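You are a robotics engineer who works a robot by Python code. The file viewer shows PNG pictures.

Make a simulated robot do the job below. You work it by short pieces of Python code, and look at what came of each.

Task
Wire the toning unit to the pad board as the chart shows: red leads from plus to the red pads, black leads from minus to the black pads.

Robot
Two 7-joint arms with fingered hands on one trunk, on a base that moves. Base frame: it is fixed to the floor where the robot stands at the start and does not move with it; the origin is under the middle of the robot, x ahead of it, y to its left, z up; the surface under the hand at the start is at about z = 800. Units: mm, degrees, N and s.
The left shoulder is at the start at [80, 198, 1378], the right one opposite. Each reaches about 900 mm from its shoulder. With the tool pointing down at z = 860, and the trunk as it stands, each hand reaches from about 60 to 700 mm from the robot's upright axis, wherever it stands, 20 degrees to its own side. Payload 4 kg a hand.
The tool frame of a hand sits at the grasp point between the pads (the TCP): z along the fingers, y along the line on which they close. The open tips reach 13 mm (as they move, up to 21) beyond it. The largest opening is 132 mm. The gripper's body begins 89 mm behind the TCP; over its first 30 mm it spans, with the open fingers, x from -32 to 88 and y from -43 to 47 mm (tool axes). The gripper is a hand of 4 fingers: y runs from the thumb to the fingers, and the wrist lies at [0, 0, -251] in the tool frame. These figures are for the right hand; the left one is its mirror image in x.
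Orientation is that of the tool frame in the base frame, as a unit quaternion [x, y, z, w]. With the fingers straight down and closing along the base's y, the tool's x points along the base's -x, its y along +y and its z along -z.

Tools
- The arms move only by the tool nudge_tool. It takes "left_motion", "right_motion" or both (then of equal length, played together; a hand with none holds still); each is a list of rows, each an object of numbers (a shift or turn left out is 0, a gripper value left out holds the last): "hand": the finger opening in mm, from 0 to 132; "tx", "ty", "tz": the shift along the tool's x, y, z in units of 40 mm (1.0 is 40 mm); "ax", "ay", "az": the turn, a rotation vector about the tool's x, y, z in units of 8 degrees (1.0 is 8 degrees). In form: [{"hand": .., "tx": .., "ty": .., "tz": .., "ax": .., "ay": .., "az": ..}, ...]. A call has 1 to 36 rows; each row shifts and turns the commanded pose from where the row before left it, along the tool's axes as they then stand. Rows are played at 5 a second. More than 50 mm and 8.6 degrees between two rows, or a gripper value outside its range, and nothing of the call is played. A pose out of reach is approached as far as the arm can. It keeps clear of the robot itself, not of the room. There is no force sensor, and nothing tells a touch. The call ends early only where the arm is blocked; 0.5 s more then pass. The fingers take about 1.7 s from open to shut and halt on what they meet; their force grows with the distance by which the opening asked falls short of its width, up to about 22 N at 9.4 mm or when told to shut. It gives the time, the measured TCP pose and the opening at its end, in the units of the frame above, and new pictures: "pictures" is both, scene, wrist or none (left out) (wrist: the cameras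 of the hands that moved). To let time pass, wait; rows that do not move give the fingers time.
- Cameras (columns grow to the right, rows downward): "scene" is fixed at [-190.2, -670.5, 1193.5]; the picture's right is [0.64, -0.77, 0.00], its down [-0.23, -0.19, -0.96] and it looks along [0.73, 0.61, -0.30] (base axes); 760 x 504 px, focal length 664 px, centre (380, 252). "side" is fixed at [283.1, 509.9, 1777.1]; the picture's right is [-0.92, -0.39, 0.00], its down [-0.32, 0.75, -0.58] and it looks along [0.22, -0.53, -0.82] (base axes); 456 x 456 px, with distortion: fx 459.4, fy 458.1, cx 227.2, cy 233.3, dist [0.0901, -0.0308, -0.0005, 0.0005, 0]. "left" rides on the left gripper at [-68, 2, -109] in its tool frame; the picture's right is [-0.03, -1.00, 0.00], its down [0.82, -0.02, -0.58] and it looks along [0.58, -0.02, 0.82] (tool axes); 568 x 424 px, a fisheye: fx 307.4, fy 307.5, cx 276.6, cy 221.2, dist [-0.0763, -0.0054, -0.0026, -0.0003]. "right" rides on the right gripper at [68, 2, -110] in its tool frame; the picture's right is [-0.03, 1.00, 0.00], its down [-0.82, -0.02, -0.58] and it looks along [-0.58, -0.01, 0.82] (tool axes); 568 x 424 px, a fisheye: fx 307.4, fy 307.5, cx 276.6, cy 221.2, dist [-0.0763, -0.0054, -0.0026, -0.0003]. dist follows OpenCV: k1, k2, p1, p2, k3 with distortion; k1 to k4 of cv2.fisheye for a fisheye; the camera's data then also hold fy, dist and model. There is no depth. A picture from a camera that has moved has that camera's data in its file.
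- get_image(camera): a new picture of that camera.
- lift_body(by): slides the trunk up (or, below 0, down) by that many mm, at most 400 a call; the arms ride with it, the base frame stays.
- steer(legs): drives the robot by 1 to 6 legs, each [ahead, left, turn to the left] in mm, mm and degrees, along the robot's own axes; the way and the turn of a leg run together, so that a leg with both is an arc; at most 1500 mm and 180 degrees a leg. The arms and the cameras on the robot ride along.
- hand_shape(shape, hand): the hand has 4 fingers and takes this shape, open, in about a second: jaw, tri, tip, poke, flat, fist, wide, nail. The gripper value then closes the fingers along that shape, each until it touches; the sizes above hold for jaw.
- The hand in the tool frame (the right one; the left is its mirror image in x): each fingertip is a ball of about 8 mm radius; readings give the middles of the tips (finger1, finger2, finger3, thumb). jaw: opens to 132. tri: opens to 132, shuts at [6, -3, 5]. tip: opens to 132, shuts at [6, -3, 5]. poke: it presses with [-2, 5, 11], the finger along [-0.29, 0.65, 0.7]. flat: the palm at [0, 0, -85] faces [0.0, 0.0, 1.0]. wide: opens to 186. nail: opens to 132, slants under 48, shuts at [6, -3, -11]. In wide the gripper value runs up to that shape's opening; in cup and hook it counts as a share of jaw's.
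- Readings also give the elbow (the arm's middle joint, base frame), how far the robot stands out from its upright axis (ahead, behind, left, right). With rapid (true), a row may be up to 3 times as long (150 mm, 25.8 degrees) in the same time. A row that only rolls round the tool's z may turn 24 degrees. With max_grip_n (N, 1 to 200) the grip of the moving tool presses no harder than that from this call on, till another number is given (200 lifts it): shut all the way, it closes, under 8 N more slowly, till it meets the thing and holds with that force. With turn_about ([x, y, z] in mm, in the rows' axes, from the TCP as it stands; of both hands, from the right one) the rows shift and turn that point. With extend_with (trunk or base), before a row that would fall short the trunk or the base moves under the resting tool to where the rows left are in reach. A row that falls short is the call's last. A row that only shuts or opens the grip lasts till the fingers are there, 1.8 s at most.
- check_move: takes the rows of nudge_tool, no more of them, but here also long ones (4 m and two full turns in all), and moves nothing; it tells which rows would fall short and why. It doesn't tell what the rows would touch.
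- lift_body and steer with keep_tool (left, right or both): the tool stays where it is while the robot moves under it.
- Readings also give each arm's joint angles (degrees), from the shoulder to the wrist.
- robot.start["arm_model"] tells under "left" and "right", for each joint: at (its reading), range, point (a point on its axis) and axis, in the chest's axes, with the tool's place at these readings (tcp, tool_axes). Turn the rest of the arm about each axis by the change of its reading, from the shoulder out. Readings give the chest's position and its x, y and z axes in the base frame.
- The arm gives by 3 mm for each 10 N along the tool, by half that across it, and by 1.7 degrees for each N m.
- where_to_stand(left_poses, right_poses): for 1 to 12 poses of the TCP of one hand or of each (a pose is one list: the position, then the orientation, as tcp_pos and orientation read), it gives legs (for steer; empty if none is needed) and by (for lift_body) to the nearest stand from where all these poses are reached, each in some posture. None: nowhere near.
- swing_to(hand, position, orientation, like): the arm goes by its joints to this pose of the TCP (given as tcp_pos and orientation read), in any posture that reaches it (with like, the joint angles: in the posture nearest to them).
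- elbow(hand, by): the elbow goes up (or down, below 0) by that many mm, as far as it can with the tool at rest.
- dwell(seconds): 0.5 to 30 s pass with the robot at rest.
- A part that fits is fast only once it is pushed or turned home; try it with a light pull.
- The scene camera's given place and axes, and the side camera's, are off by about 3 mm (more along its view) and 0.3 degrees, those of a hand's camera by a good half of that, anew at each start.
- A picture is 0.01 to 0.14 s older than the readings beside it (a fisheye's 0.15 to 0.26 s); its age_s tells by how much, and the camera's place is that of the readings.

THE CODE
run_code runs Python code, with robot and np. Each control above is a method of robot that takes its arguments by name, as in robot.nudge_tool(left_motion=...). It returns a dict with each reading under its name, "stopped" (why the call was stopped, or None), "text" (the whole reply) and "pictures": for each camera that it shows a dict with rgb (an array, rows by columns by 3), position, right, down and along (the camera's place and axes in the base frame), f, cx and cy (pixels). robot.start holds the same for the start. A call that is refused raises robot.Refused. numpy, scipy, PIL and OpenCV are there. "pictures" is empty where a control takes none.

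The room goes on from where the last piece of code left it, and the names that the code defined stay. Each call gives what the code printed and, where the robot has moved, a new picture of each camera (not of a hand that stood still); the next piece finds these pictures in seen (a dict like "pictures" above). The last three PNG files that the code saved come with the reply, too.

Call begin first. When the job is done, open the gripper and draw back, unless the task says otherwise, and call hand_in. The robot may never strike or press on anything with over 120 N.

Request:
begin()

```text
The code runs in /workdir/runs/start0.
t: 0.0
left_tcp_pos: [374.8, 463.5, 1034.0]
left_orientation: [0.0, 1.0, 0.0, -0.001]
left_width: 131.9
left_shape: jaw
left_fingertips: [[-18.6, 73.9, 5.1], [17.9, 74.2, 4.9], [17.2, -74.1, 5.4], [-17.2, -74.4, 4.7]]
left_joint angles: [42.2, -19.3, 81.8, 55.6, 105.8, 163.9, 153.7]
left_elbow: [162.4, 274.8, 1175.5]
right_tcp_pos: [365.9, -128.9, 1035.3]
right_orientation: [0.0, 1.0, -0.001, 0.0]
right_width: 132.0
right_shape: jaw
right_fingertips: [[18.3, 74.3, 4.7], [-17.6, 73.9, 5.6], [-18.4, -74.0, 5.1], [17.4, -74.0, 4.3]]
right_joint angles: [-13.3, -52.2, 94.1, 76.2, 105.8, 163.9, 29.1]
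right_elbow: [89.3, -195.5, 1174.7]
trunk travel left (down, up): [-788.0, 52.0]
robot x, y, heading: [-2.9, 1.1, 0.1]
stands out: [470.0, 275.0, 548.0, 292.0]
chest position: [1.7, 1.8, 1377.1]
chest axes: [[1.0, 0.0, -0.0012], [0.0, 1.0, -0.0007], [0.0012, 0.0007, 1.0]]
at 0 s; pictures: scene, right, left, side
```

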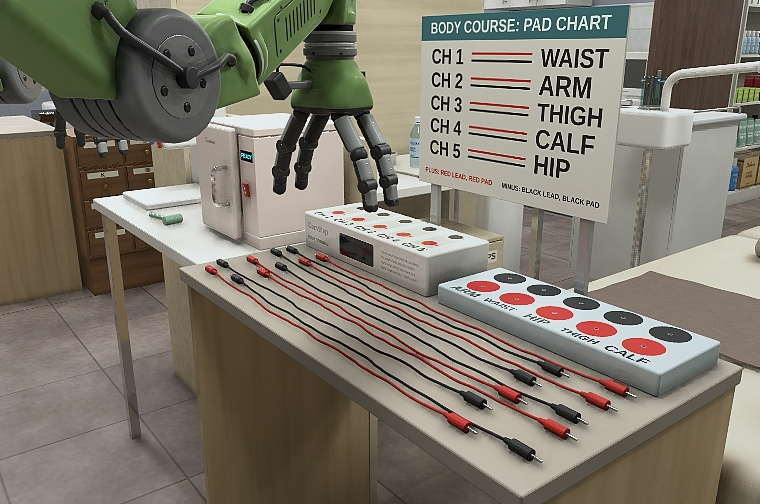

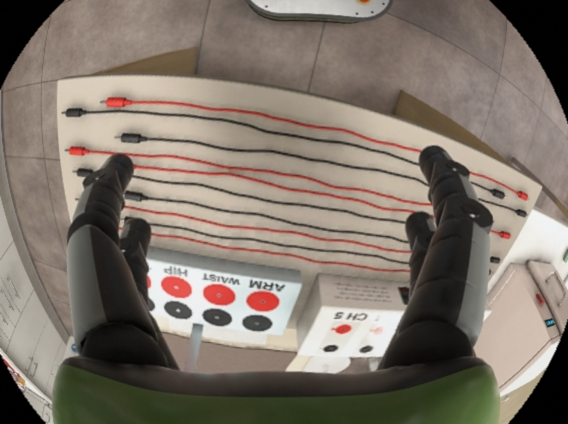

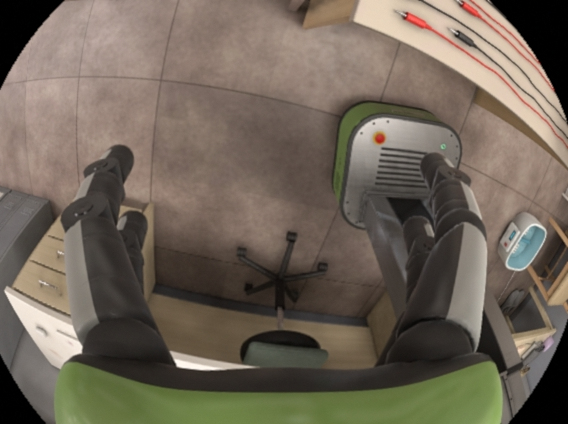

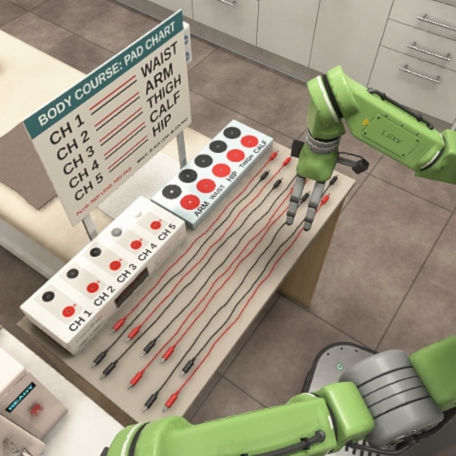

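```python
import cv2, json, time
from PIL import Image
print(robot.start.keys())
P=robot.start['pictures']
for k,v in P.items():
    print(k,{a:(b if a!='rgb' else b.shape) for a,b in v.items()})
print(robot.start['arm_model'])
def save(img,name,s=1,box=None):
    if box is not None:
        img=img[box[1]:box[3],box[0]:box[2]]
    if s!=1: img=cv2.resize(img,None,fx=s,fy=s,interpolation=cv2.INTER_CUBIC)
    Image.fromarray(img).save(name)
save(P['scene']['rgb'],'a.png',3,(170,170,760,504))
save(P['side']['rgb'],'b.png',3.5,(0,80,380,440))
save(P['right']['rgb'],'c.png',3)
```

```text
dict_keys(['stopped', 'text', 't', 'left_tcp_pos', 'left_orientation', 'left_width', 'left_shape', 'left_fingertips', 'left_joint angles', 'left_elbow', 'right_tcp_pos', 'right_orientation', 'right_width', 'right_shape', 'right_fingertips', 'right_joint angles', 'right_elbow', 'trunk travel left (down, up)', 'robot x, y, heading', 'stands out', 'chest position', 'chest axes', 'pictures', 'arm_model'])
scene {'position': array([-190.2, -670.5, 1193.5]), 'right': array([ 0.6411, -0.7675,  0.    ]), 'down': array([-0.2268, -0.1894, -0.9554]), 'along': array([ 0.7332,  0.6124, -0.2954]), 'f': 663.5, 'cx': 380.0, 'cy': 252.0, 'age_s': 0.029, 'rgb': (504, 760, 3)}
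right {'position': array([ 298.8, -127.5, 1143.9]), 'right': array([ 0.0252,  0.9997, -0.0011]), 'down': array([ 0.8165, -0.02  ,  0.5771]), 'along': array([ 0.5769, -0.0155, -0.8167]), 'f': 307.4, 'cx': 276.6, 'cy': 221.2, 'fy': 307.5, 'dist': array([-0.0763, -0.0054, -0.0026, -0.0003]), 'model': 'fisheye', 'age_s': 0.206, 'rgb': (424, 568, 3)}
left {'position': array([ 442.8,  465. , 1144. ]), 'right': array([ 2.500e-02, -9.997e-01, -1.000e-04]), 'down': array([-0.8163, -0.0205,  0.5773]), 'along': array([-0.5771, -0.0143, -0.8165]), 'f': 307.4, 'cx': 276.6, 'cy': 221.2, 'fy': 307.5, 'dist': array([-0.0763, -0.0054, -0.0026, -0.0003]), 'model': 'fisheye', 'age_s': 0.218, 'rgb': (424, 568, 3)}
side {'position': array([ 283.1,  509.9, 1777.1]), 'right': array([-0.9215, -0.3884,  0.    ]), 'down': array([-0.3176,  0.7536, -0.5756]), 'along': array([ 0.2235, -0.5304, -0.8178]), 'f': 459.4, 'cx': 227.2, 'cy': 233.3, 'fy': 458.1, 'dist': array([ 0.0901, -0.0308, -0.0005,  0.0005,  0.    ]), 'model': 'radial', 'age_s': 0.022, 'rgb': (456, 456, 3)}
{'left': {'at': [42.15, -19.29, 81.76, 55.61, 105.84, 163.87, 153.68], 'range': [[-107.0, 107.0], [-66.0, 124.0], [-26.0, 95.0], [2.0, 147.0], [-164.0, 164.0], [-164.0, 164.0], [-172.0, 172.0]], 'point': [[78.3, 196.5, 100.4], [78.4, 196.6, 0.4], [37.4, 159.5, -158.2], [160.3, 270.6, -203.7], [236.7, 339.8, -189.4], [372.3, 462.6, -91.5], [372.4, 462.6, -161.5]], 'axis': [[-0.0012, -0.0007, 1.0], [0.6711, -0.7414, 0.0003], [0.6711, -0.7414, 0.0003], [0.6711, -0.7414, 0.0003], [-0.6536, -0.5918, -0.4718], [-0.777, -0.3844, 0.4984], [-0.0018, -0.0008, 1.0]], 'slides': [False, False, False, False, False, False, False], 'tcp': [372.7, 462.8, -342.8], 'tool_axes': [[-1.0, -0.0001, -0.0018], [-0.0001, 1.0, 0.0008], [0.0018, 0.0008, -1.0]]},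 'right': {'at': [-13.26, -52.16, 94.09, 76.16, 105.83, 163.87, 29.09], 'range': [[-107.0, 107.0], [-66.0, 124.0], [-26.0, 95.0], [2.0, 147.0], [-164.0, 164.0], [-164.0, 164.0], [-172.0, 172.0]], 'point': [[78.3, -198.5, 100.1], [78.4, -198.5, 0.1], [-50.6, -228.8, -103.1], [84.8, -196.9, -203.8], [185.2, -173.2, -189.5], [363.2, -131.3, -91.6], [363.4, -131.2, -161.6]], 'axis': [[0.0012, 0.0007, -1.0], [0.2294, -0.9733, -0.0004], [0.2294, -0.9733, -0.0004], [0.2294, -0.9733, -0.0004], [0.8582, 0.2021, 0.4719], [0.7576, 0.4214, -0.4984], [0.0018, 0.001, -1.0]], 'slides': [False, False, False, False, False, False, False], 'tcp': [363.7, -131.0, -342.9], 'tool_axes': [[-1.0, 0.0002, -0.0018], [0.0002, 1.0, 0.001], [0.0018, 0.001, -1.0]]}}
at 0 s; pictures: a.png, b.png, c.png
```

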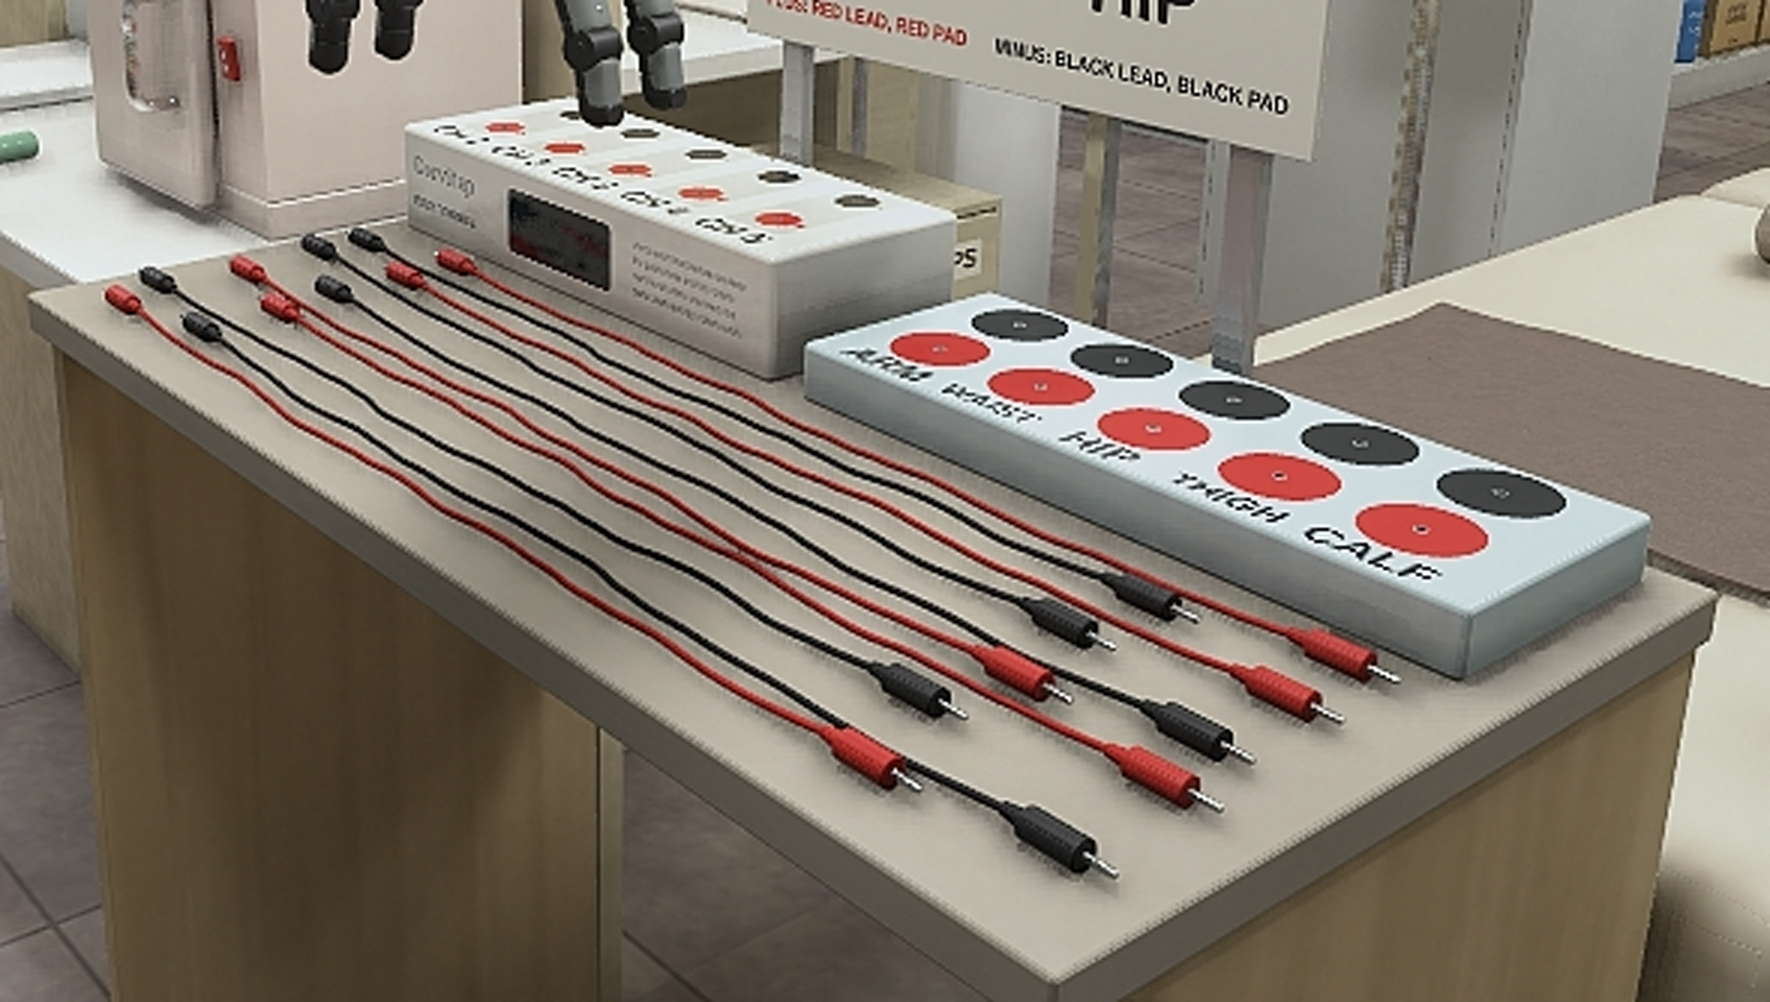

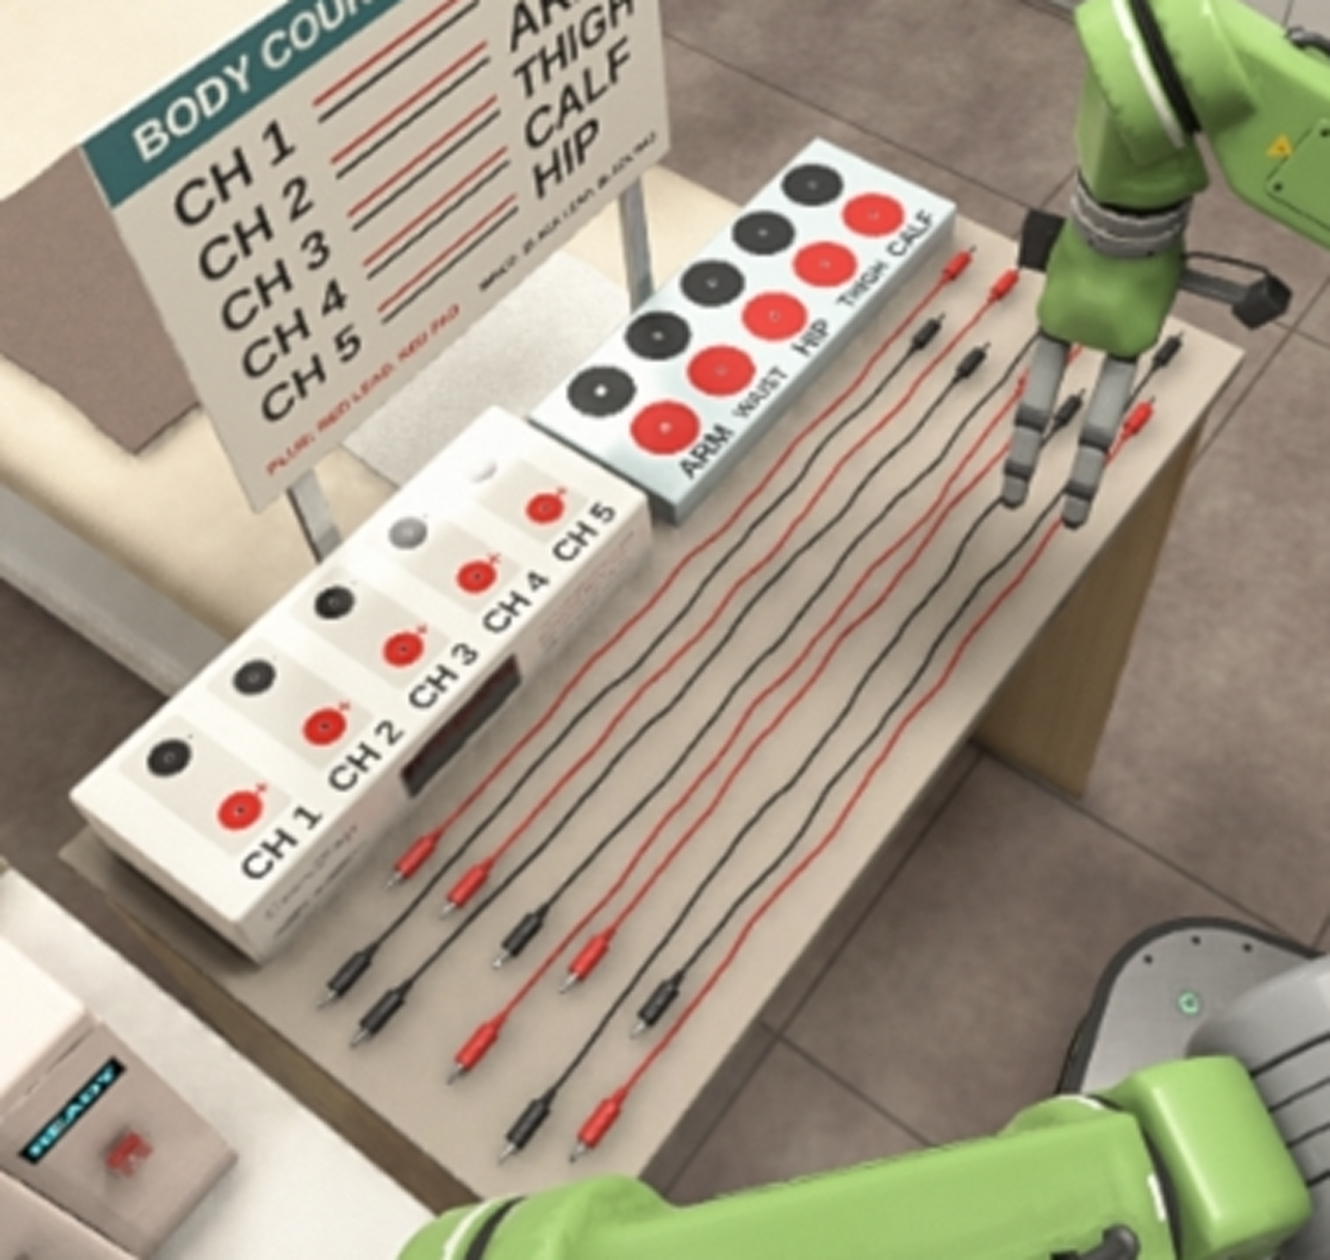

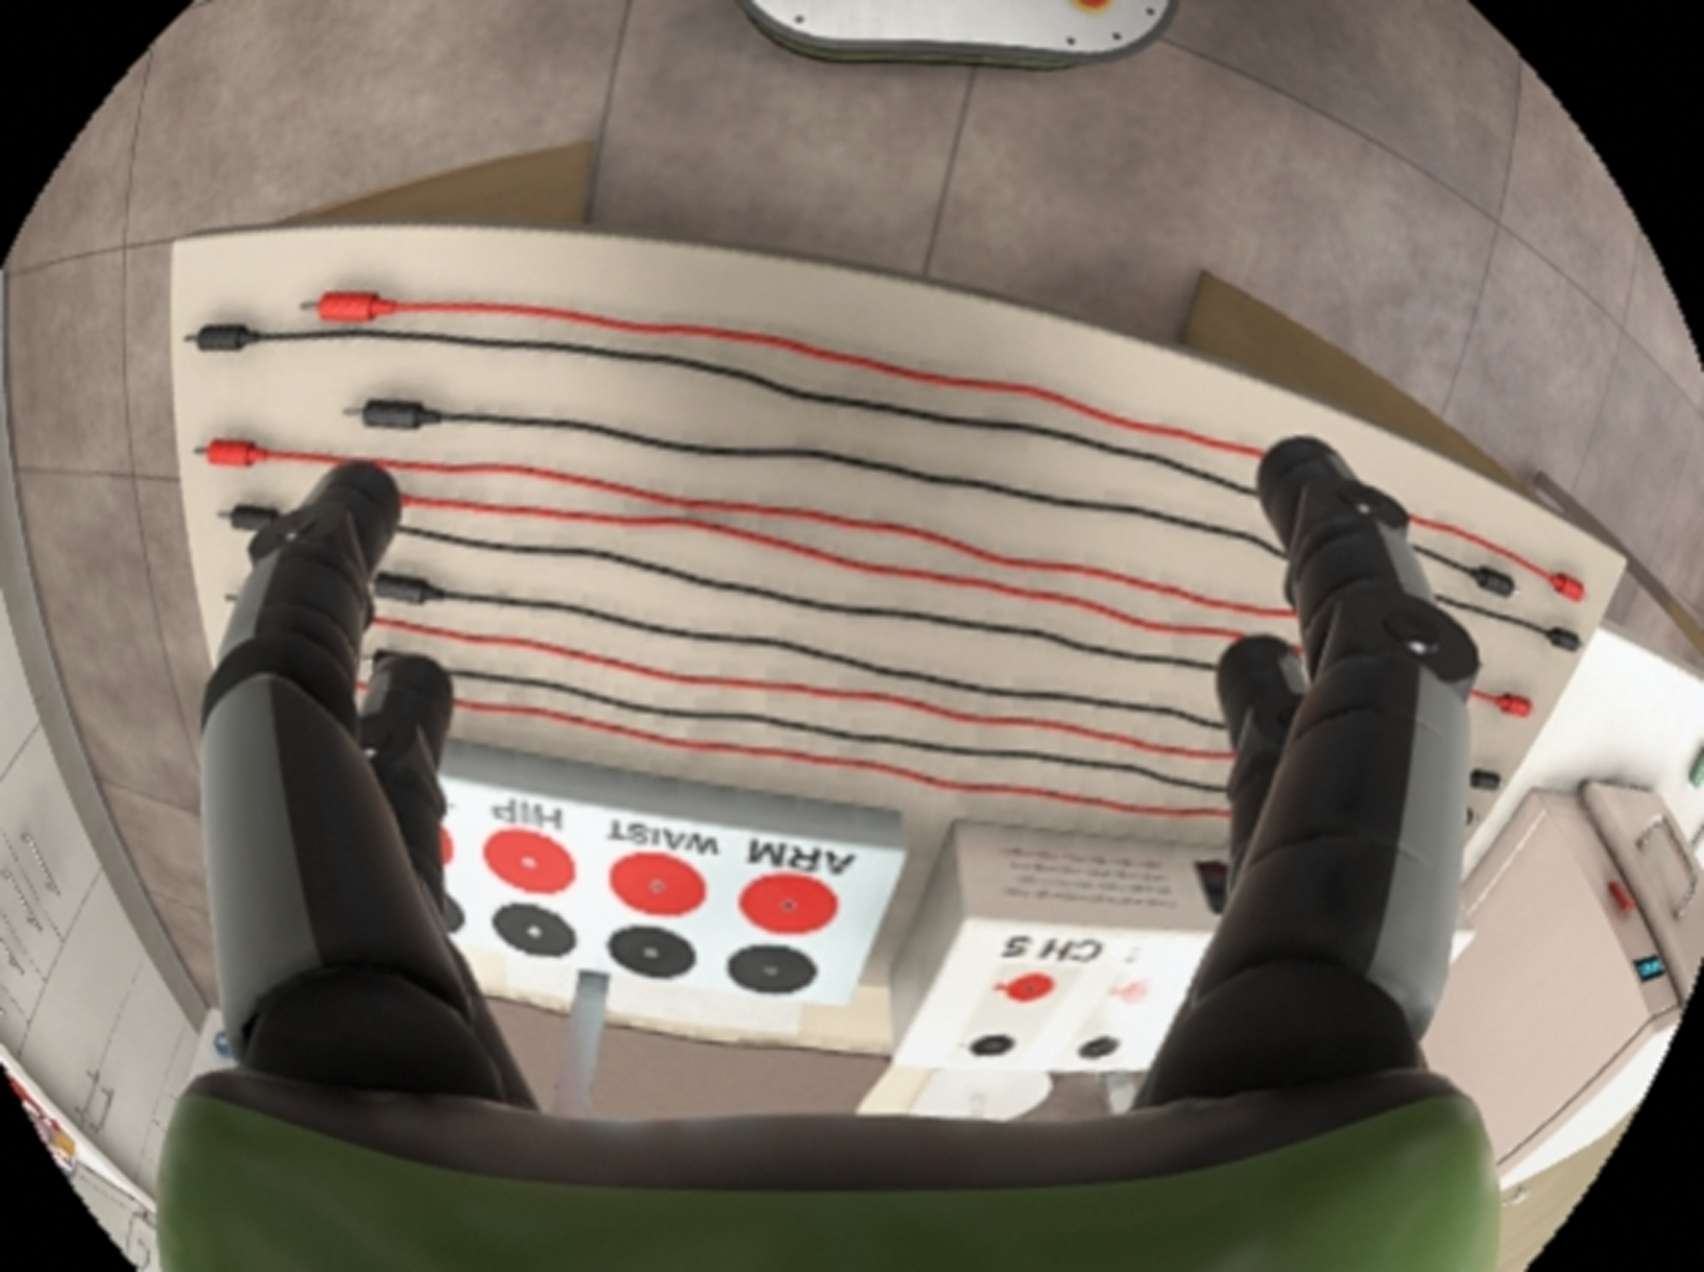

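```python
from scipy.spatial.transform import Rotation as Rot
from scipy.optimize import least_squares
np.set_printoptions(precision=2,suppress=True,linewidth=160)
def camR(c):
    R=np.array([c['right'],c['down'],c['along']],float)
    u,_,vt=np.linalg.svd(R); return u@vt
def proj(c,X):
    X=np.atleast_2d(np.asarray(X,float)); p=(X-c['position'])@camR(c).T
    m=c.get('model'); fy=c.get('fy',c['f'])
    if m=='fisheye':
        r=np.hypot(p[:,0],p[:,1]); th=np.arctan2(r,p[:,2]); k=c['dist']
        td=th*(1+k[0]*th**2+k[1]*th**4+k[2]*th**6+k[3]*th**8)
        x=p[:,0]/np.maximum(r,1e-9)*td; y=p[:,1]/np.maximum(r,1e-9)*td
    else:
        x=p[:,0]/p[:,2]; y=p[:,1]/p[:,2]
        if m=='radial':
            k1,k2,p1,p2,k3=c['dist']; r2=x*x+y*y; g=1+k1*r2+k2*r2**2+k3*r2**3
            x,y=x*g+2*p1*x*y+p2*(r2+2*x*x), y*g+p1*(r2+2*y*y)+2*p2*x*y
    return np.stack([c['f']*x+c['cx'],fy*y+c['cy']],1)
def ray(c,uv):
    uv=np.atleast_2d(np.asarray(uv,float)); m=c.get('model'); fy=c.get('fy',c['f'])
    x=(uv[:,0]-c['cx'])/c['f']; y=(uv[:,1]-c['cy'])/fy
    if m=='fisheye':
        td=np.hypot(x,y); th=td.copy(); k=c['dist']
        for _ in range(30): th=td/(1+k[0]*th**2+k[1]*th**4+k[2]*th**6+k[3]*th**8)
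        s=np.sin(th)/np.maximum(td,1e-9); d=np.stack([x*s,y*s,np.cos(th)],1)
    else:
        if m=='radial':
            k1,k2,p1,p2,k3=c['dist']; x0,y0=x.copy(),y.copy()
            for _ in range(30):
                r2=x*x+y*y; g=1+k1*r2+k2*r2**2+k3*r2**3
                x,y=(x0-(2*p1*x*y+p2*(r2+2*x*x)))/g,(y0-(p1*(r2+2*y*y)+2*p2*x*y))/g
        d=np.stack([x,y,np.ones_like(x)],1); d/=np.linalg.norm(d,axis=1)[:,None]
    return d@camR(c)
def onz(c,uv,z):
    d=ray(c,uv); t=(z-c['position'][2])/d[:,2]; return c['position']+d*t[:,None]
def tri(obs):
    A=np.zeros((3,3));b=np.zeros(3)
    for c,uv in obs:
        d=ray(c,uv)[0]; M=np.eye(3)-np.outer(d,d); A+=M; b+=M@c['position']
    X=np.linalg.solve(A,b)
    return X,[float(np.linalg.norm(proj(c,X)[0]-np.array(uv))) for c,uv in obs]
def un(p,s,o): return ((p[0]+.5)/s-.5+o[0],(p[1]+.5)/s-.5+o[1])
sc=lambda x,y:(P['scene'],un((x,y),3,(170,170)))
sd=lambda x,y:(P['side'],un((x,y),3.5,(0,80)))
rr=lambda x,y:(P['right'],un((x,y),3,(0,0)))
pts={'ARMr':[sc(940,349),sd(665,428),rr(788,905)],'WAISTr':[sc(1041,386),sd(721,371),rr(657,886)],'HIPr':[sc(1153,428),sd(774,316),rr(529,862)],'THIGHr':[sc(1279,475),sd(825,264)],'CALFr':[sc(1421,529),sd(873,215)],
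'ARMb':[sc(1020,325),sd(600,391),rr(771,970)],'CALFb':[sc(1500,492),sd(812,185)],
'1r':[sc(503,128),sd(240,810)],'2r':[sc(563,148),sd(324,726)],'5r':[sc(778,218),sd(544,508),rr(1031,987)],'5b':[sc(856,201),rr(992,1046)],'2b':[sc(638,133),sd(254,677)],
'tabcornerR':[sc(1056,985),sd(1243,352),rr(173,241)],'tabcornerL':[sc(29,297),rr(1625,557)],
'plug1R':[sc(868,757),sd(1139,416),rr(346,305)],'plug1R tip':[sc(921,788),rr(302,305)],'plug2R':[sc(1055,838),sd(1167,350),rr(222,338)],'plug1L':[sc(121,298),sd(597,1124),rr(1567,586)],
'chartBR':[sc(1312,160),sd(668,155)]}
for k,v in pts.items(): print(k,*tri(v))
```

```text
ARMr [ 674.23 -160.27  830.44] [0.6431265426908234, 0.5145901402030795, 0.4610436647532313]
WAISTr [ 658.74 -228.42  830.93] [0.7636602098163059, 0.5753269930597994, 0.5227258593821629]
HIPr [ 643.21 -296.79  831.13] [0.670849061368111, 0.37784940585886023, 0.3701583763970796]
THIGHr [ 627.1  -365.66  831.41] [0.6869871177590346, 0.3240491623675023]
CALFr [ 611.8  -433.99  831.05] [0.7710899423578034, 0.3340612579598951]
ARMb [ 735.59 -173.79  830.24] [0.529464607174629, 0.36096979385425026, 0.22940619609069451]
CALFb [ 672.49 -447.46  831.04] [0.6672810076659511, 0.2971178226938789]
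1r [764.68 240.94 870.67] [0.18896812163968546, 0.18030759756936143]
2r [749.4  172.42 870.97] [0.10010424302486944, 0.08852295576269657]
5r [702.96 -32.65 871.94] [0.7545559368454667, 0.2473361255945938, 0.5275291468658255]
5b [765.23 -45.86 871.28] [0.08776682933960889, 0.0859488624233238]
2b [809.78 159.03 871.59] [0.18612719579733034, 0.16627883331191423]
tabcornerR [ 292.28 -437.97  794.3 ] [0.4062551306547658, 0.4957968672756305, 0.7244610945714084]
tabcornerL [472.43 373.69 797.04] [0.5073373355753324, 0.3433751143549192]
plug1R [ 349.77 -330.6   805.16] [0.27631354130368246, 0.4509135854073271, 0.7587932704944398]
plug1R tip [ 346.33 -355.02  803.71] [0.45599173793392284, 0.3768758125962331]
plug2R [ 348.98 -406.23  804.14] [0.3700559964678719, 0.658182020746422, 1.0340577738813654]
plug1L [494.65 308.85 802.17] [1.0879982385453366, 0.6415660279731664, 0.8333045866544797]
chartBR [ 739.9  -322.24  945.65] [2.2446262797614267, 1.2399793140709283]
at 0 s; pictures: none, as the robot has not moved
```

```python
ims=[]
for shp in ['tip','tri','nail','jaw']:
    r=robot.hand_shape(shape=shp,hand='right')
    print(shp,r['right_width'],r['right_fingertips'])
    for w in [40,25,14,0]:
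        r=robot.nudge_tool(right_motion=[{'hand':w}],pictures='both' if w==14 else 'none')
        print('  ',w,r['right_width'],r['right_fingertips'],r['t'])
        if w==14:
            ims.append((r['pictures']['right']['rgb'],r['pictures']['scene']['rgb']))
save(np.vstack([np.hstack([ims[0][0],ims[1][0]]),np.hstack([ims[2][0],ims[3][0]])]),'a.png',1.5)
save(np.hstack([i[1][30:240,250:420] for i in ims]),'b.png',2.5)
print(r['text'])
```

```text
tip 132.0 [[18.3, 74.3, 4.7], [-17.6, 73.9, 5.6], [-18.4, -74.0, 5.1], [17.4, -74.0, 4.3]]
   40 40.1 [[18.3, 27.4, 4.5], [-18.2, 27.8, 4.6], [-18.0, -27.5, 4.6], [18.3, -28.4, 5.0]] 3.8
   25 24.2 [[18.0, 17.3, 4.2], [-17.6, 16.5, 4.4], [-18.2, -17.0, 4.4], [18.0, -17.5, 4.3]] 5.0
   14 11.7 [[18.0, 10.3, 4.4], [-18.2, 11.2, 4.0], [-17.8, -11.1, 4.5], [18.4, -12.2, 3.9]] 6.0
   0 0.0 [[18.1, 6.3, 4.9], [-17.6, 5.3, 4.4], [-18.0, -5.2, 5.6], [17.9, -4.1, 4.8]] 7.2
tri 122.9 [[18.7, 67.6, 8.4], [-17.8, 68.0, 7.9], [-18.3, -68.1, 8.2], [18.3, -68.7, 6.1]]
   40 37.4 [[17.8, 24.4, 4.9], [-18.2, 24.2, 5.1], [-17.5, -24.4, 4.8], [18.0, -27.0, 4.9]] 10.4
   25 24.4 [[17.9, 17.6, 4.0], [-18.7, 17.4, 4.8], [-17.6, -16.7, 3.6], [17.6, -19.6, 4.8]] 11.5
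   14 14.4 [[18.5, 11.8, 4.7], [-18.0, 12.2, 4.2], [-18.3, -11.7, 4.6], [17.7, -13.4, 3.9]] 12.6
   0 0.0 [[17.9, 4.7, 3.8], [-18.1, 4.7, 4.1], [-18.5, -5.4, 3.5], [17.6, -4.2, 3.7]] 13.9
nail 122.7 [[17.4, 71.2, 6.1], [-17.9, 68.6, 8.0], [-17.9, -68.0, 7.6], [18.5, -67.9, 8.6]]
   40 38.0 [[18.1, 24.6, -10.3], [-18.1, 26.7, -12.1], [-17.3, -26.3, -11.6], [19.1, -28.3, -11.8]] 17.3
   25 24.0 [[17.9, 19.0, -11.9], [-18.7, 18.5, -10.1], [-18.0, -17.2, -11.7], [17.9, -20.2, -11.5]] 18.5
   14 13.3 [[18.1, 13.8, -11.5], [-18.1, 13.6, -11.1], [-18.2, -14.1, -11.2], [18.3, -14.4, -11.4]] 19.7
   0 0.1 [[18.4, 3.8, -11.9], [-18.0, 6.3, -10.8], [-18.0, -6.4, -11.7], [17.4, -5.9, -11.3]] 20.8
jaw 121.1 [[17.4, 70.4, 6.1], [-17.7, 67.7, 7.6], [-18.1, -68.7, 6.5], [17.5, -69.1, 5.7]]
   40 39.9 [[18.3, 28.1, 5.0], [-18.3, 27.4, 5.6], [-18.3, -27.6, 5.5], [18.2, -28.3, 4.6]] 24.3
   25 22.8 [[17.7, 18.9, 4.1], [-17.9, 19.6, 5.1], [-17.4, -18.0, 4.8], [17.3, -18.2, 4.3]] 25.4
   14 14.0 [[18.1, 14.4, 4.2], [-18.6, 14.2, 4.7], [-17.9, -11.8, 4.5], [17.8, -14.3, 5.2]] 26.1
   0 0.1 [[18.2, 6.3, 5.9], [-18.3, 6.7, 5.6], [-18.1, -5.9, 5.5], [17.5, -5.0, 5.8]] 27.2
t: 27.2
left_tcp_pos: [375.2, 463.6, 1034.1]
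left_orientation: [0.0, 1.0, -0.001, -0.002]
left_width: 131.9
left_shape: jaw
left_fingertips: [[-18.6, 73.9, 5.1], [17.9, 74.2, 4.9], [17.2, -74.1, 5.4], [-17.2, -74.4, 4.7]]
left_joint angles: [42.1, -19.1, 81.8, 55.3, 105.8, 163.9, 153.7]
left_elbow: [159.6, 271.0, 1173.6]
right_tcp_pos: [365.5, -130.3, 1032.8]
right_orientation: [0.0, 1.0, -0.002, 0.0]
right_width: 0.1
right_shape: jaw
right_fingertips: [[18.2, 6.3, 5.9], [-18.3, 6.7, 5.6], [-18.1, -5.9, 5.5], [17.5, -5.0, 5.8]]
right_joint angles: [-13.1, -52.5, 94.3, 76.2, 105.8, 163.9, 28.9]
right_elbow: [85.8, -195.6, 1173.6]
right joints allow a turn about the tool's z of: [140.0, -200.0]
trunk travel left (down, up): [-788.0, 52.0]
robot x, y, heading: [-2.9, 1.1, 0.1]
stands out: [470.0, 275.0, 548.0, 292.0]
chest position: [1.7, 1.9, 1377.1]
chest axes: [[1.0, 0.0, -0.0012], [0.0, 1.0, -0.0007], [0.0012, 0.0007, 1.0]]
at 27 s; pictures: scene, right, side, a.png, b.png
```

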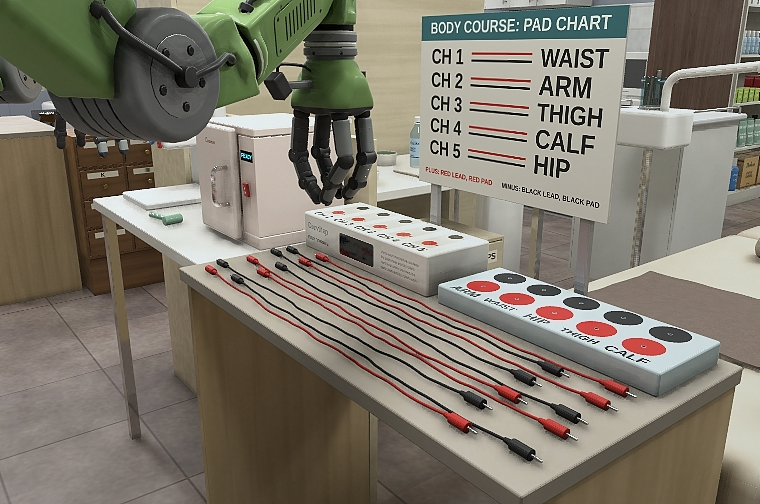

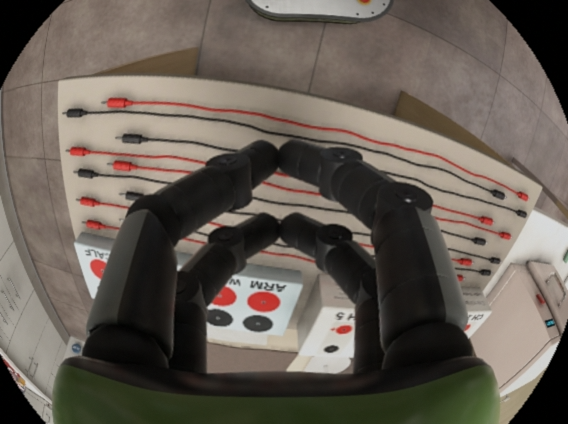

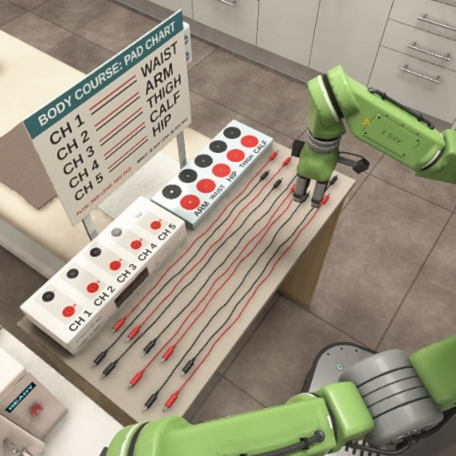

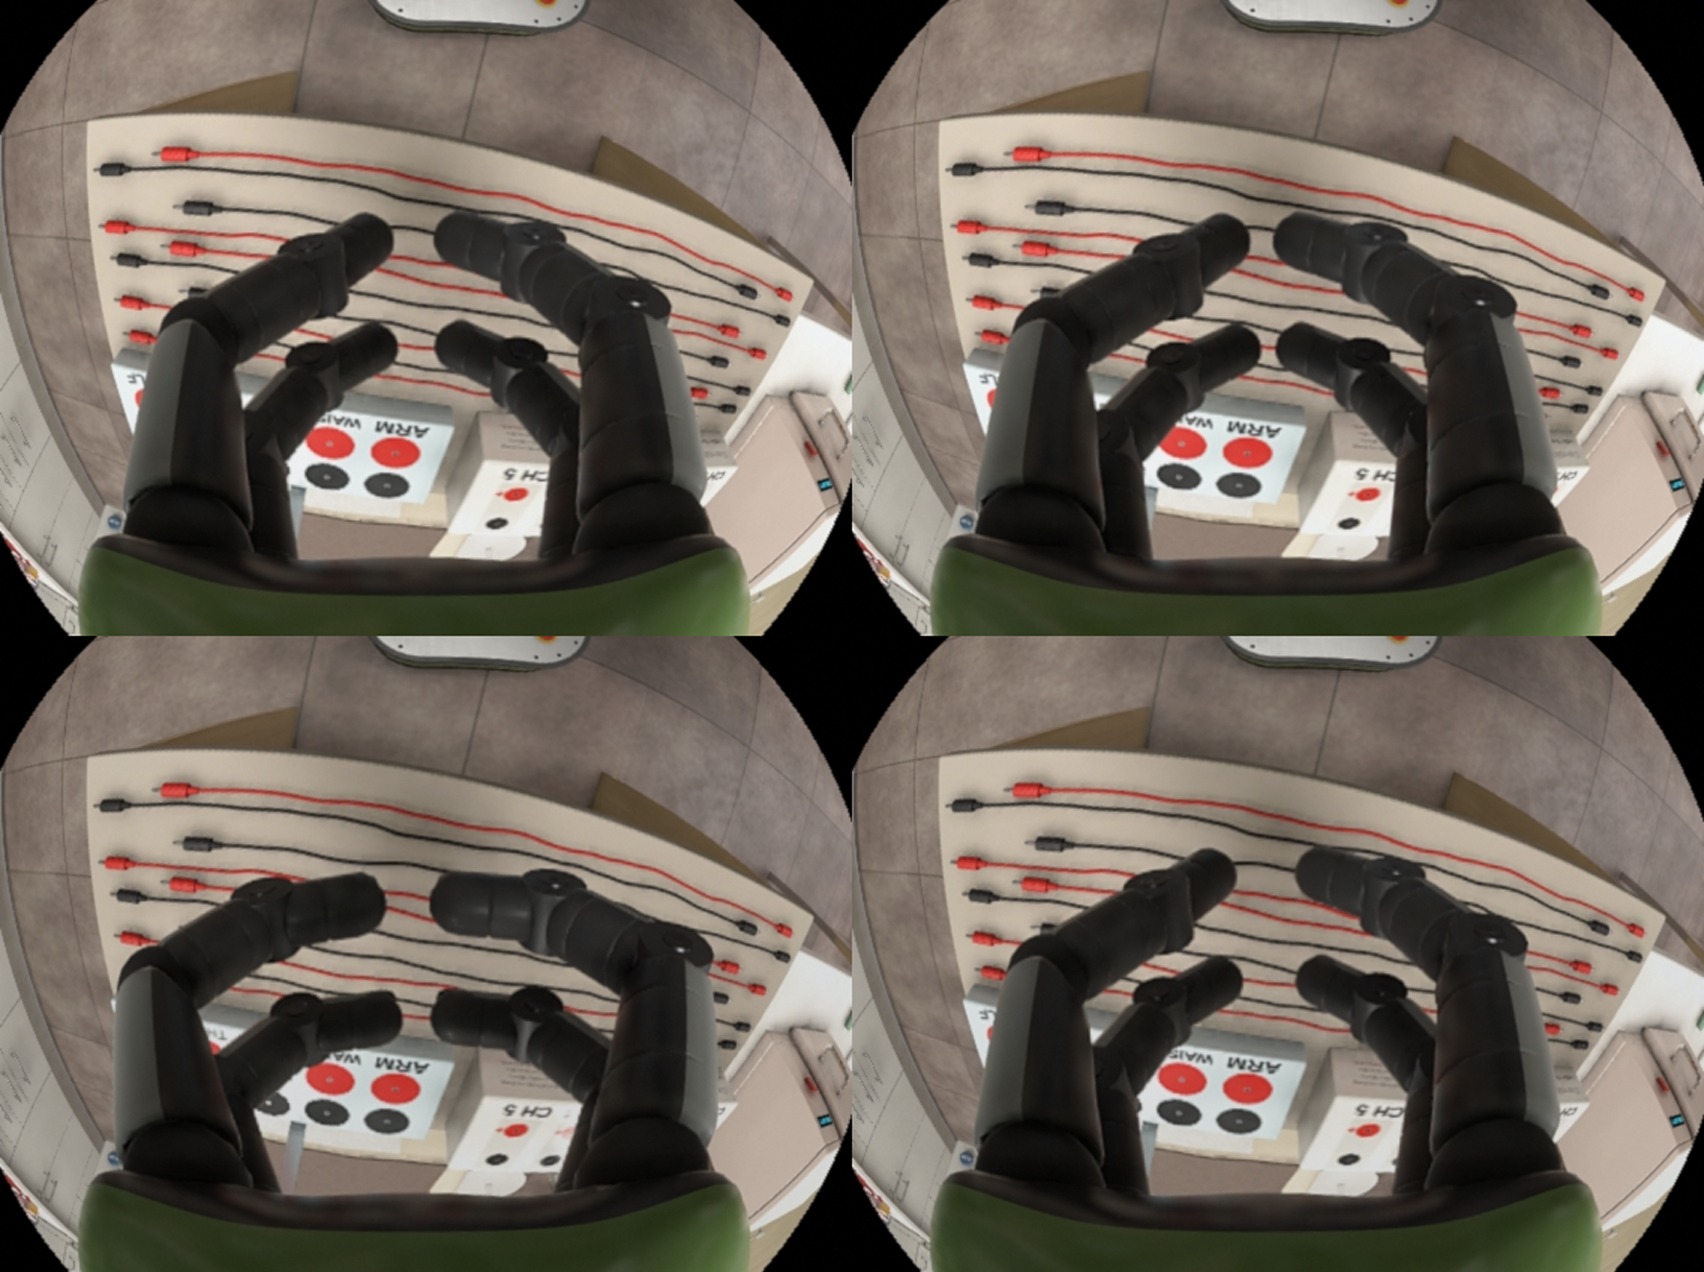

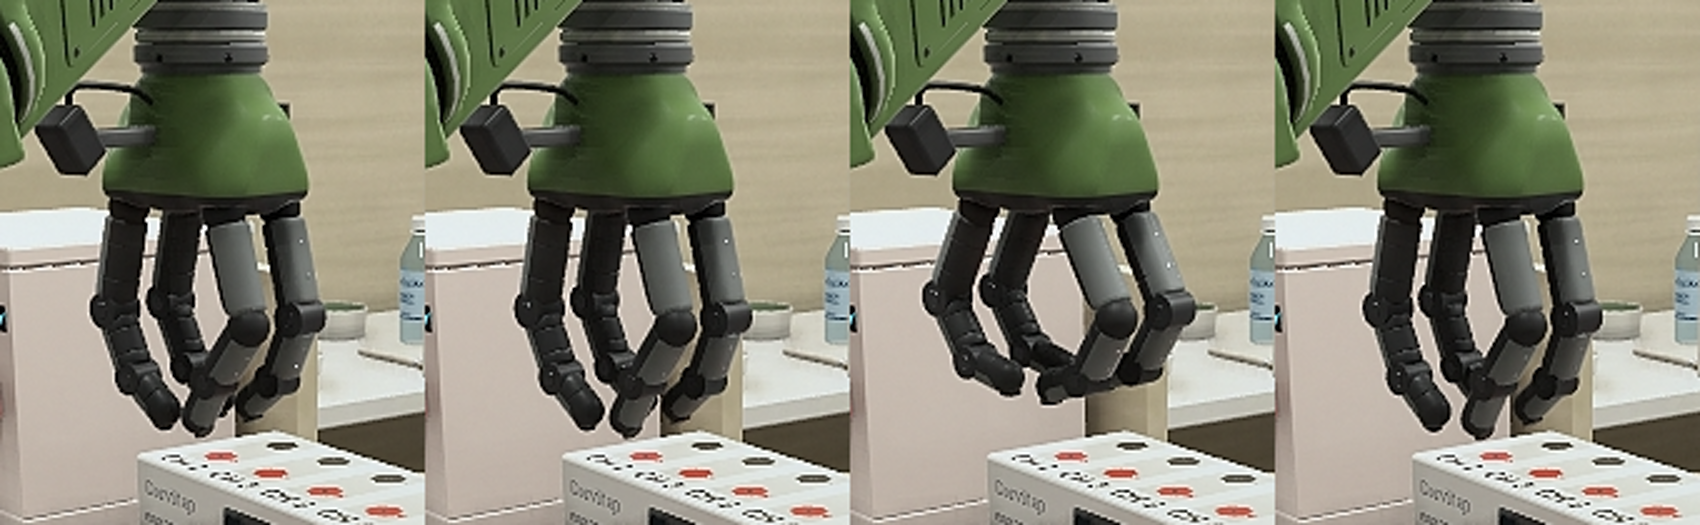

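```python
AM=robot.start['arm_model']
def fk(h,q,pts=False):
    m=AM[h]; R=np.eye(3); t=np.zeros(3); out=[]
    for i in range(7):
        a=np.array(m['axis'][i]); a=a/np.linalg.norm(a); p=np.array(m['point'][i])
        out.append(R@p+t)
        Ri=Rot.from_rotvec(a*np.radians(q[i]-m['at'][i])).as_matrix()
        t=R@(p-Ri@p)+t; R=R@Ri
    T=np.array(m['tool_axes']).T
    res=(R@np.array(m['tcp'])+t, R@T)
    return res+(np.array(out),) if pts else res
def ik(h,p,R,q0,w=0.02):
    rg=np.array(AM[h]['range']); q0=np.clip(q0,rg[:,0]+.5,rg[:,1]-.5)
    def f(q):
        a,B=fk(h,q); return np.r_[a-p,300*Rot.from_matrix(B@R.T).as_rotvec(),w*(q-q0)]
    s=least_squares(f,q0,bounds=(rg[:,0],rg[:,1])); return s.x,np.linalg.norm(s.fun[:6])
# geometry
def cr(c,box,s,name):
    im=c['rgb'][box[1]:box[3],box[0]:box[2]]; im=cv2.resize(im,None,fx=s,fy=s,interpolation=cv2.INTER_CUBIC); Image.fromarray(im).save(name)
S=P['scene'];D=P['side']
for k,v in {'chartTL':[(S,(421.5,16)),(D,(23,122))],'chartBL':[(S,(419,180)),(D,(72,226))],'chartTR':[(S,(630,4)),(D,(182,10))],'chartBR':[(S,(607,223)),(D,(190,124))]}.items():
    X,e=tri(v); print(k,X,e,'u,v',X[:2]@[.217,.976],X[:2]@[.976,-.217])
for k,v in {'boardFR':[sc(1468,614),sd(955,212)],'boardFL':[sc(806,345),sd(677,506)],'boardBR':[sc(1650,514),sd(818,138)],'unitFR':[sc(773,262),sd(646,497)],'unitFL':[sc(405,124),sd(240,925)],'unitBR':[sc(955,211),sd(495,404)]}.items():
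    X,e=tri(v); print(k,X,e,'u,v',X[:2]@[.217,.976],X[:2]@[.976,-.217])
for h in ['left','right']:
    p=np.array(AM[h]['point']); print(np.linalg.norm(np.diff(p,axis=0),axis=1))
save(S['rgb'],'a.png',8,(420,370,620,480))
```

```text
chartTL [ 831.63   86.48 1245.63] [0.7365605464655063, 0.8072190577364378] u,v 264.8719896086163 792.9052959206227
chartBL [834.47  86.63 946.57] [0.05421193328062315, 0.04757311637187967] u,v 265.6319643961862 795.641318004462
chartTR [ 737.46 -325.04 1246.74] [0.726312176271832, 0.4656090417700747] u,v -157.20945650156912 790.2945926133332
chartBR [ 741.17 -321.78  945.32] [2.232941536458435, 1.2349064377086676] u,v -153.22234672292436 793.2074821127443
boardFR [ 552.77 -471.45  826.04] [2.692901141987516, 1.0675976700860772] u,v -340.18049751944676 641.8041024389248
boardFL [635.92 -99.9  828.16] [1.3813834150962414, 0.861778545340247] u,v 40.4906297472864 642.3385287968505
boardBR [ 690.37 -504.06  830.78] [0.8211257746061784, 0.3478541711132125] u,v -342.15705111524437 783.1828108888217
unitFR [643.93 -72.34 867.71] [0.75478107100418, 0.4950343612873302] u,v 69.12766735095782 644.1699582473573
unitFL [725.86 300.21 869.82] [1.765330784545943, 1.769187532766495] u,v 450.51347438398557 643.295471650468
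unitBR [ 780.5  -103.3   871.72] [0.6827918452472023, 0.46562162834402887] u,v 68.54817412842914 784.1813018005943
[100.   167.96 171.81 104.07 207.49  70.  ]
[100.   167.96 171.73 104.15 207.42  70.  ]
at 27 s; pictures: a.png
```

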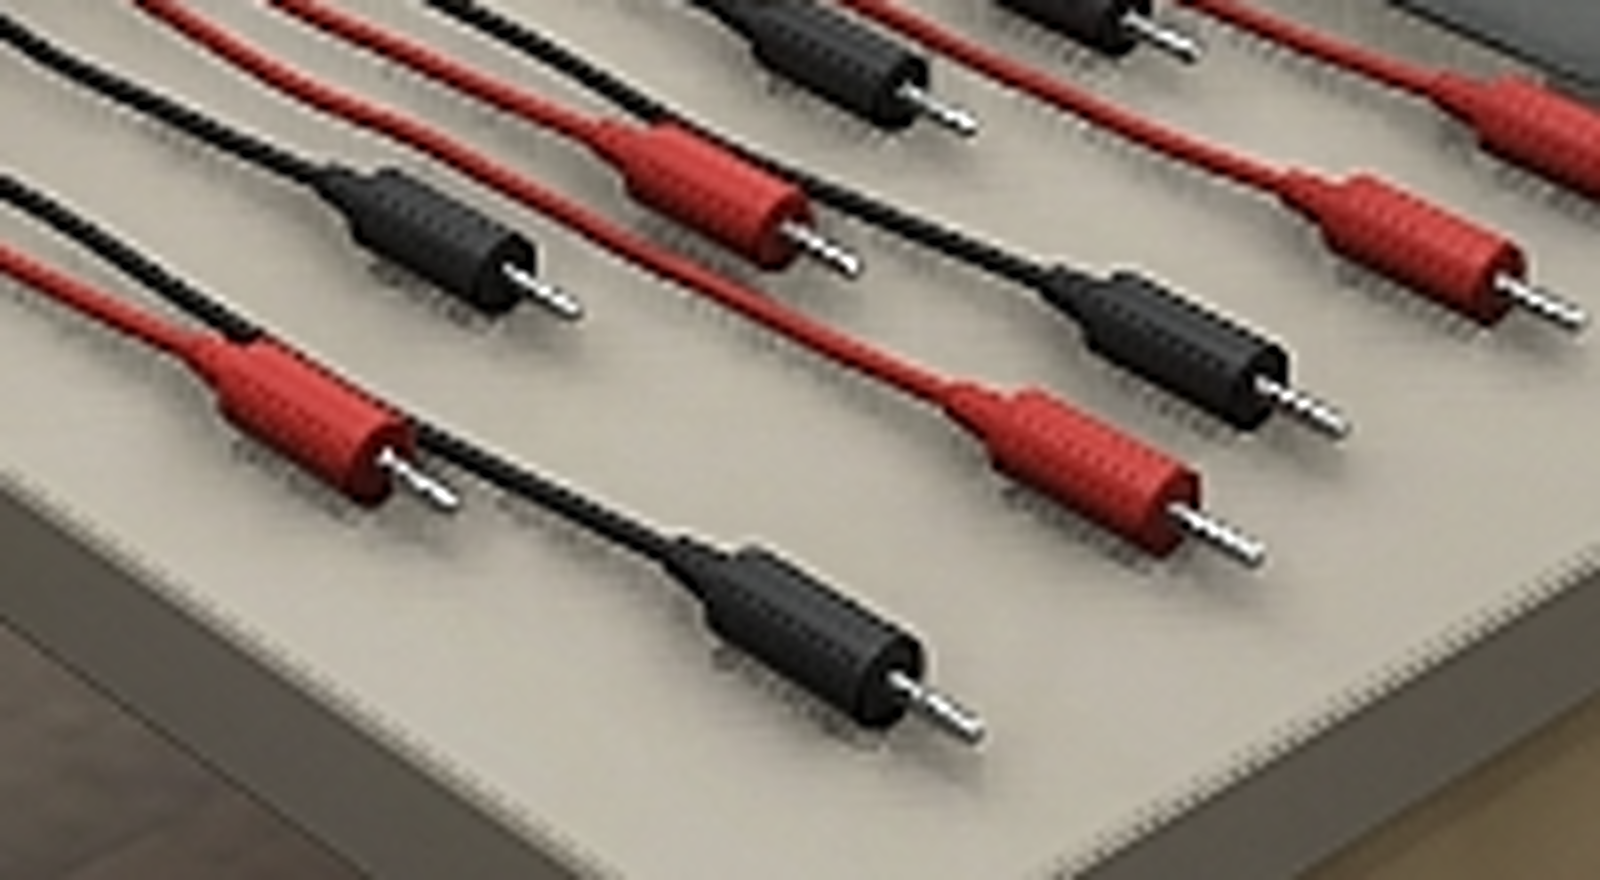

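```python
# robot-aligned frame: x=v, y=u
def Rpick(h):  # camera inward
    z=np.array([0,0,-1.]); x=np.array([0,1.,0])  # right: camera at +x -> +u ; left: camera at -x -> -u
    return np.stack([x,np.cross(z,x),z],1)
def Rins(h,yaw=0):
    z=np.array([1.,0,0]); x=np.array([0,0,1.]) if h=='right' else np.array([0,0,-1.])
    return Rot.from_euler('z',yaw,degrees=True).as_matrix()@np.stack([x,np.cross(z,x),z],1)
from scipy.spatial.transform import Slerp
def sim(h,way,q0,stand,zc,n=8,verbose=False):
    q=np.array(q0,float); worst=0; log=[]
    for (p0,R0),(p1,R1) in zip(way[:-1],way[1:]):
        sl=Slerp([0,1],Rot.from_matrix([R0,R1]))
        for s in np.linspace(0,1,n+1)[1:]:
            p=np.array(p0)*(1-s)+np.array(p1)*s-np.array([stand[0],stand[1],zc])
            q,e=ik(h,p,sl(s).as_matrix(),q); worst=max(worst,e)
            if verbose: print('   ',q.round(0),round(e,1))
        log.append((q.round(0),round(e,1),(fk(h,q,True)[2][3]+[stand[0],stand[1],zc]).round(0)))
    return worst,log
R0=np.diag([-1.,1,-1])
for stand,zc in [((60,50),1300)]:
  for h,pu,su in [('right',-300,-150),('left',380,260)]:
    way=[((430,pu/2,1000),R0),((500,pu,950),Rpick(h)),((410,pu,805),Rpick(h)),((640,pu,805),Rpick(h)),((600,pu,980),Rpick(h)),((680,su,980),Rins(h)),((755,su,865 if h=='right' else 905),Rins(h)),((690,su,865 if h=='right' else 905),Rins(h))]
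    w,log=sim(h,way,AM[h]['at'],stand,zc)
    print(stand,zc,h,w)
    for l in log: print('  ',*l)
```

```text
(60, 50) 1300 right 368.89936231603457
   [ 23. -20.  80.  58. 106. 164.  83.] 0.0 [ 236. -189. 1090.]
   [ 29. -29.  47.  87. 129. 135. 100.] 0.0 [ 146. -152. 1005.]
   [ 17.  24.  23.  49. 140. 118. 123.] 0.0 [ 346. -211. 1060.]
   [ 18.   8.  68.  40. 112. 158.  93.] 0.0 [ 325. -210. 1129.]
   [ 28.  23. -12. 139. 164. 139. 172.] 314.1 [ 255. -211.  987.]
   [ 21.  26. -12. 120. 164. 123. 172.] 368.9 [ 277. -201.  994.]
   [ 26.  18. -12. 130. 164. 130. 172.] 352.9 [ 236. -195.  978.]
(60, 50) 1300 left 353.86233631481196
   [ 20. -27.  92.  49. 118. 150.  98.] 0.0 [ 224.  278. 1112.]
   [ 26. -42.  69.  73. 137. 124. 111.] 0.0 [ 135.  245. 1042.]
   [ 15.  18.  39.  35. 143. 113. 128.] 0.0 [ 344.  301. 1081.]
   [ 16.   4.  79.  29. 121. 147. 105.] 0.0 [ 315.  298. 1150.]
   [ 29.  23. -12. 138. 164. 140. 172.] 311.5 [255. 312. 988.]
   [ 22.  28. -12. 122. 164. 126. 172.] 353.9 [284. 306. 999.]
   [ 27.  20. -12. 132. 164. 133. 172.] 337.1 [244. 301. 982.]
at 27 s; pictures: none, as the robot has not moved
```

```python
stand,zc=(60,50),1300
off=np.array([stand[0],stand[1],zc])
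rng=np.random.default_rng(0)
def allsol(h,p,R,qa):
    sols=[]
    for j5 in [-130,-40,40,130]:
        for j6 in [-100,100]:
            for j7 in [-120,0,120]:
                q,e=ik(h,np.array(p)-off,R,np.r_[qa,j5,j6,j7],w=np.array([.02,.2,.2,.2,0.001,.001,.001]))
                if e<1 and not any(np.abs(q[4:]-s[4:]).max()<15 for s in sols): sols.append(q)
    return sols
for h,pu,su in [('right',-300,-150),('left',380,260)]:
    for nm,p,R in [('pick',(520,pu,805),Rpick(h)),('pickup',(600,pu,950),Rpick(h)),('ins',(755,su,880),Rins(h))]:
        for q in allsol(h,p,R,[20,20,40,30]):
            print(h,nm,q.round(0),(fk(h,q,True)[2][2:6]+off).round(0).tolist())
```

```text
right pick [  22.  -12.   53.   59.   44. -126.   23.] [[107.0, -136.0, 1136.0], [236.0, -187.0, 1034.0], [332.0, -225.0, 1017.0], [521.0, -300.0, 1056.0]]
right pick [ 22. -12.  53.  59. 136. 126. 114.] [[107.0, -136.0, 1136.0], [236.0, -187.0, 1034.0], [332.0, -225.0, 1017.0], [521.0, -300.0, 1056.0]]
right pickup [  18.   10.   56.   50.   68. -157.   50.] [[165.0, -157.0, 1135.0], [325.0, -210.0, 1099.0], [424.0, -242.0, 1110.0], [601.0, -300.0, 1201.0]]
right pickup [ 18.  10.  56.  50. 112. 157.  94.] [[165.0, -157.0, 1135.0], [325.0, -210.0, 1099.0], [424.0, -242.0, 1110.0], [601.0, -300.0, 1201.0]]
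right ins [  0. -11.  42.  40.  -6.  21.  85.] [[108.0, -148.0, 1135.0], [226.0, -149.0, 1011.0], [307.0, -149.0, 945.0], [504.0, -150.0, 880.0]]
left pick [  19.  -13.   54.   61.   45. -126.   25.] [[103.0, 234.0, 1137.0], [232.0, 279.0, 1033.0], [329.0, 313.0, 1016.0], [521.0, 380.0, 1056.0]]
left pick [ 19. -13.  54.  61. 135. 126. 116.] [[103.0, 234.0, 1137.0], [232.0, 279.0, 1033.0], [329.0, 313.0, 1016.0], [521.0, 380.0, 1056.0]]
left pickup [  16.    8.   57.   51.   70. -159.   53.] [[162.0, 254.0, 1134.0], [323.0, 300.0, 1097.0], [422.0, 329.0, 1108.0], [601.0, 380.0, 1201.0]]
left pickup [ 16.   8.  57.  51. 110. 159.  94.] [[162.0, 254.0, 1134.0], [323.0, 300.0, 1097.0], [422.0, 329.0, 1108.0], [601.0, 380.0, 1201.0]]
left ins [  2. -11.  42.  40. -12.  22.  91.] [[108.0, 246.0, 1135.0], [227.0, 250.0, 1011.0], [308.0, 253.0, 946.0], [504.0, 260.0, 880.0]]
at 27 s; pictures: none, as the robot has not moved
```

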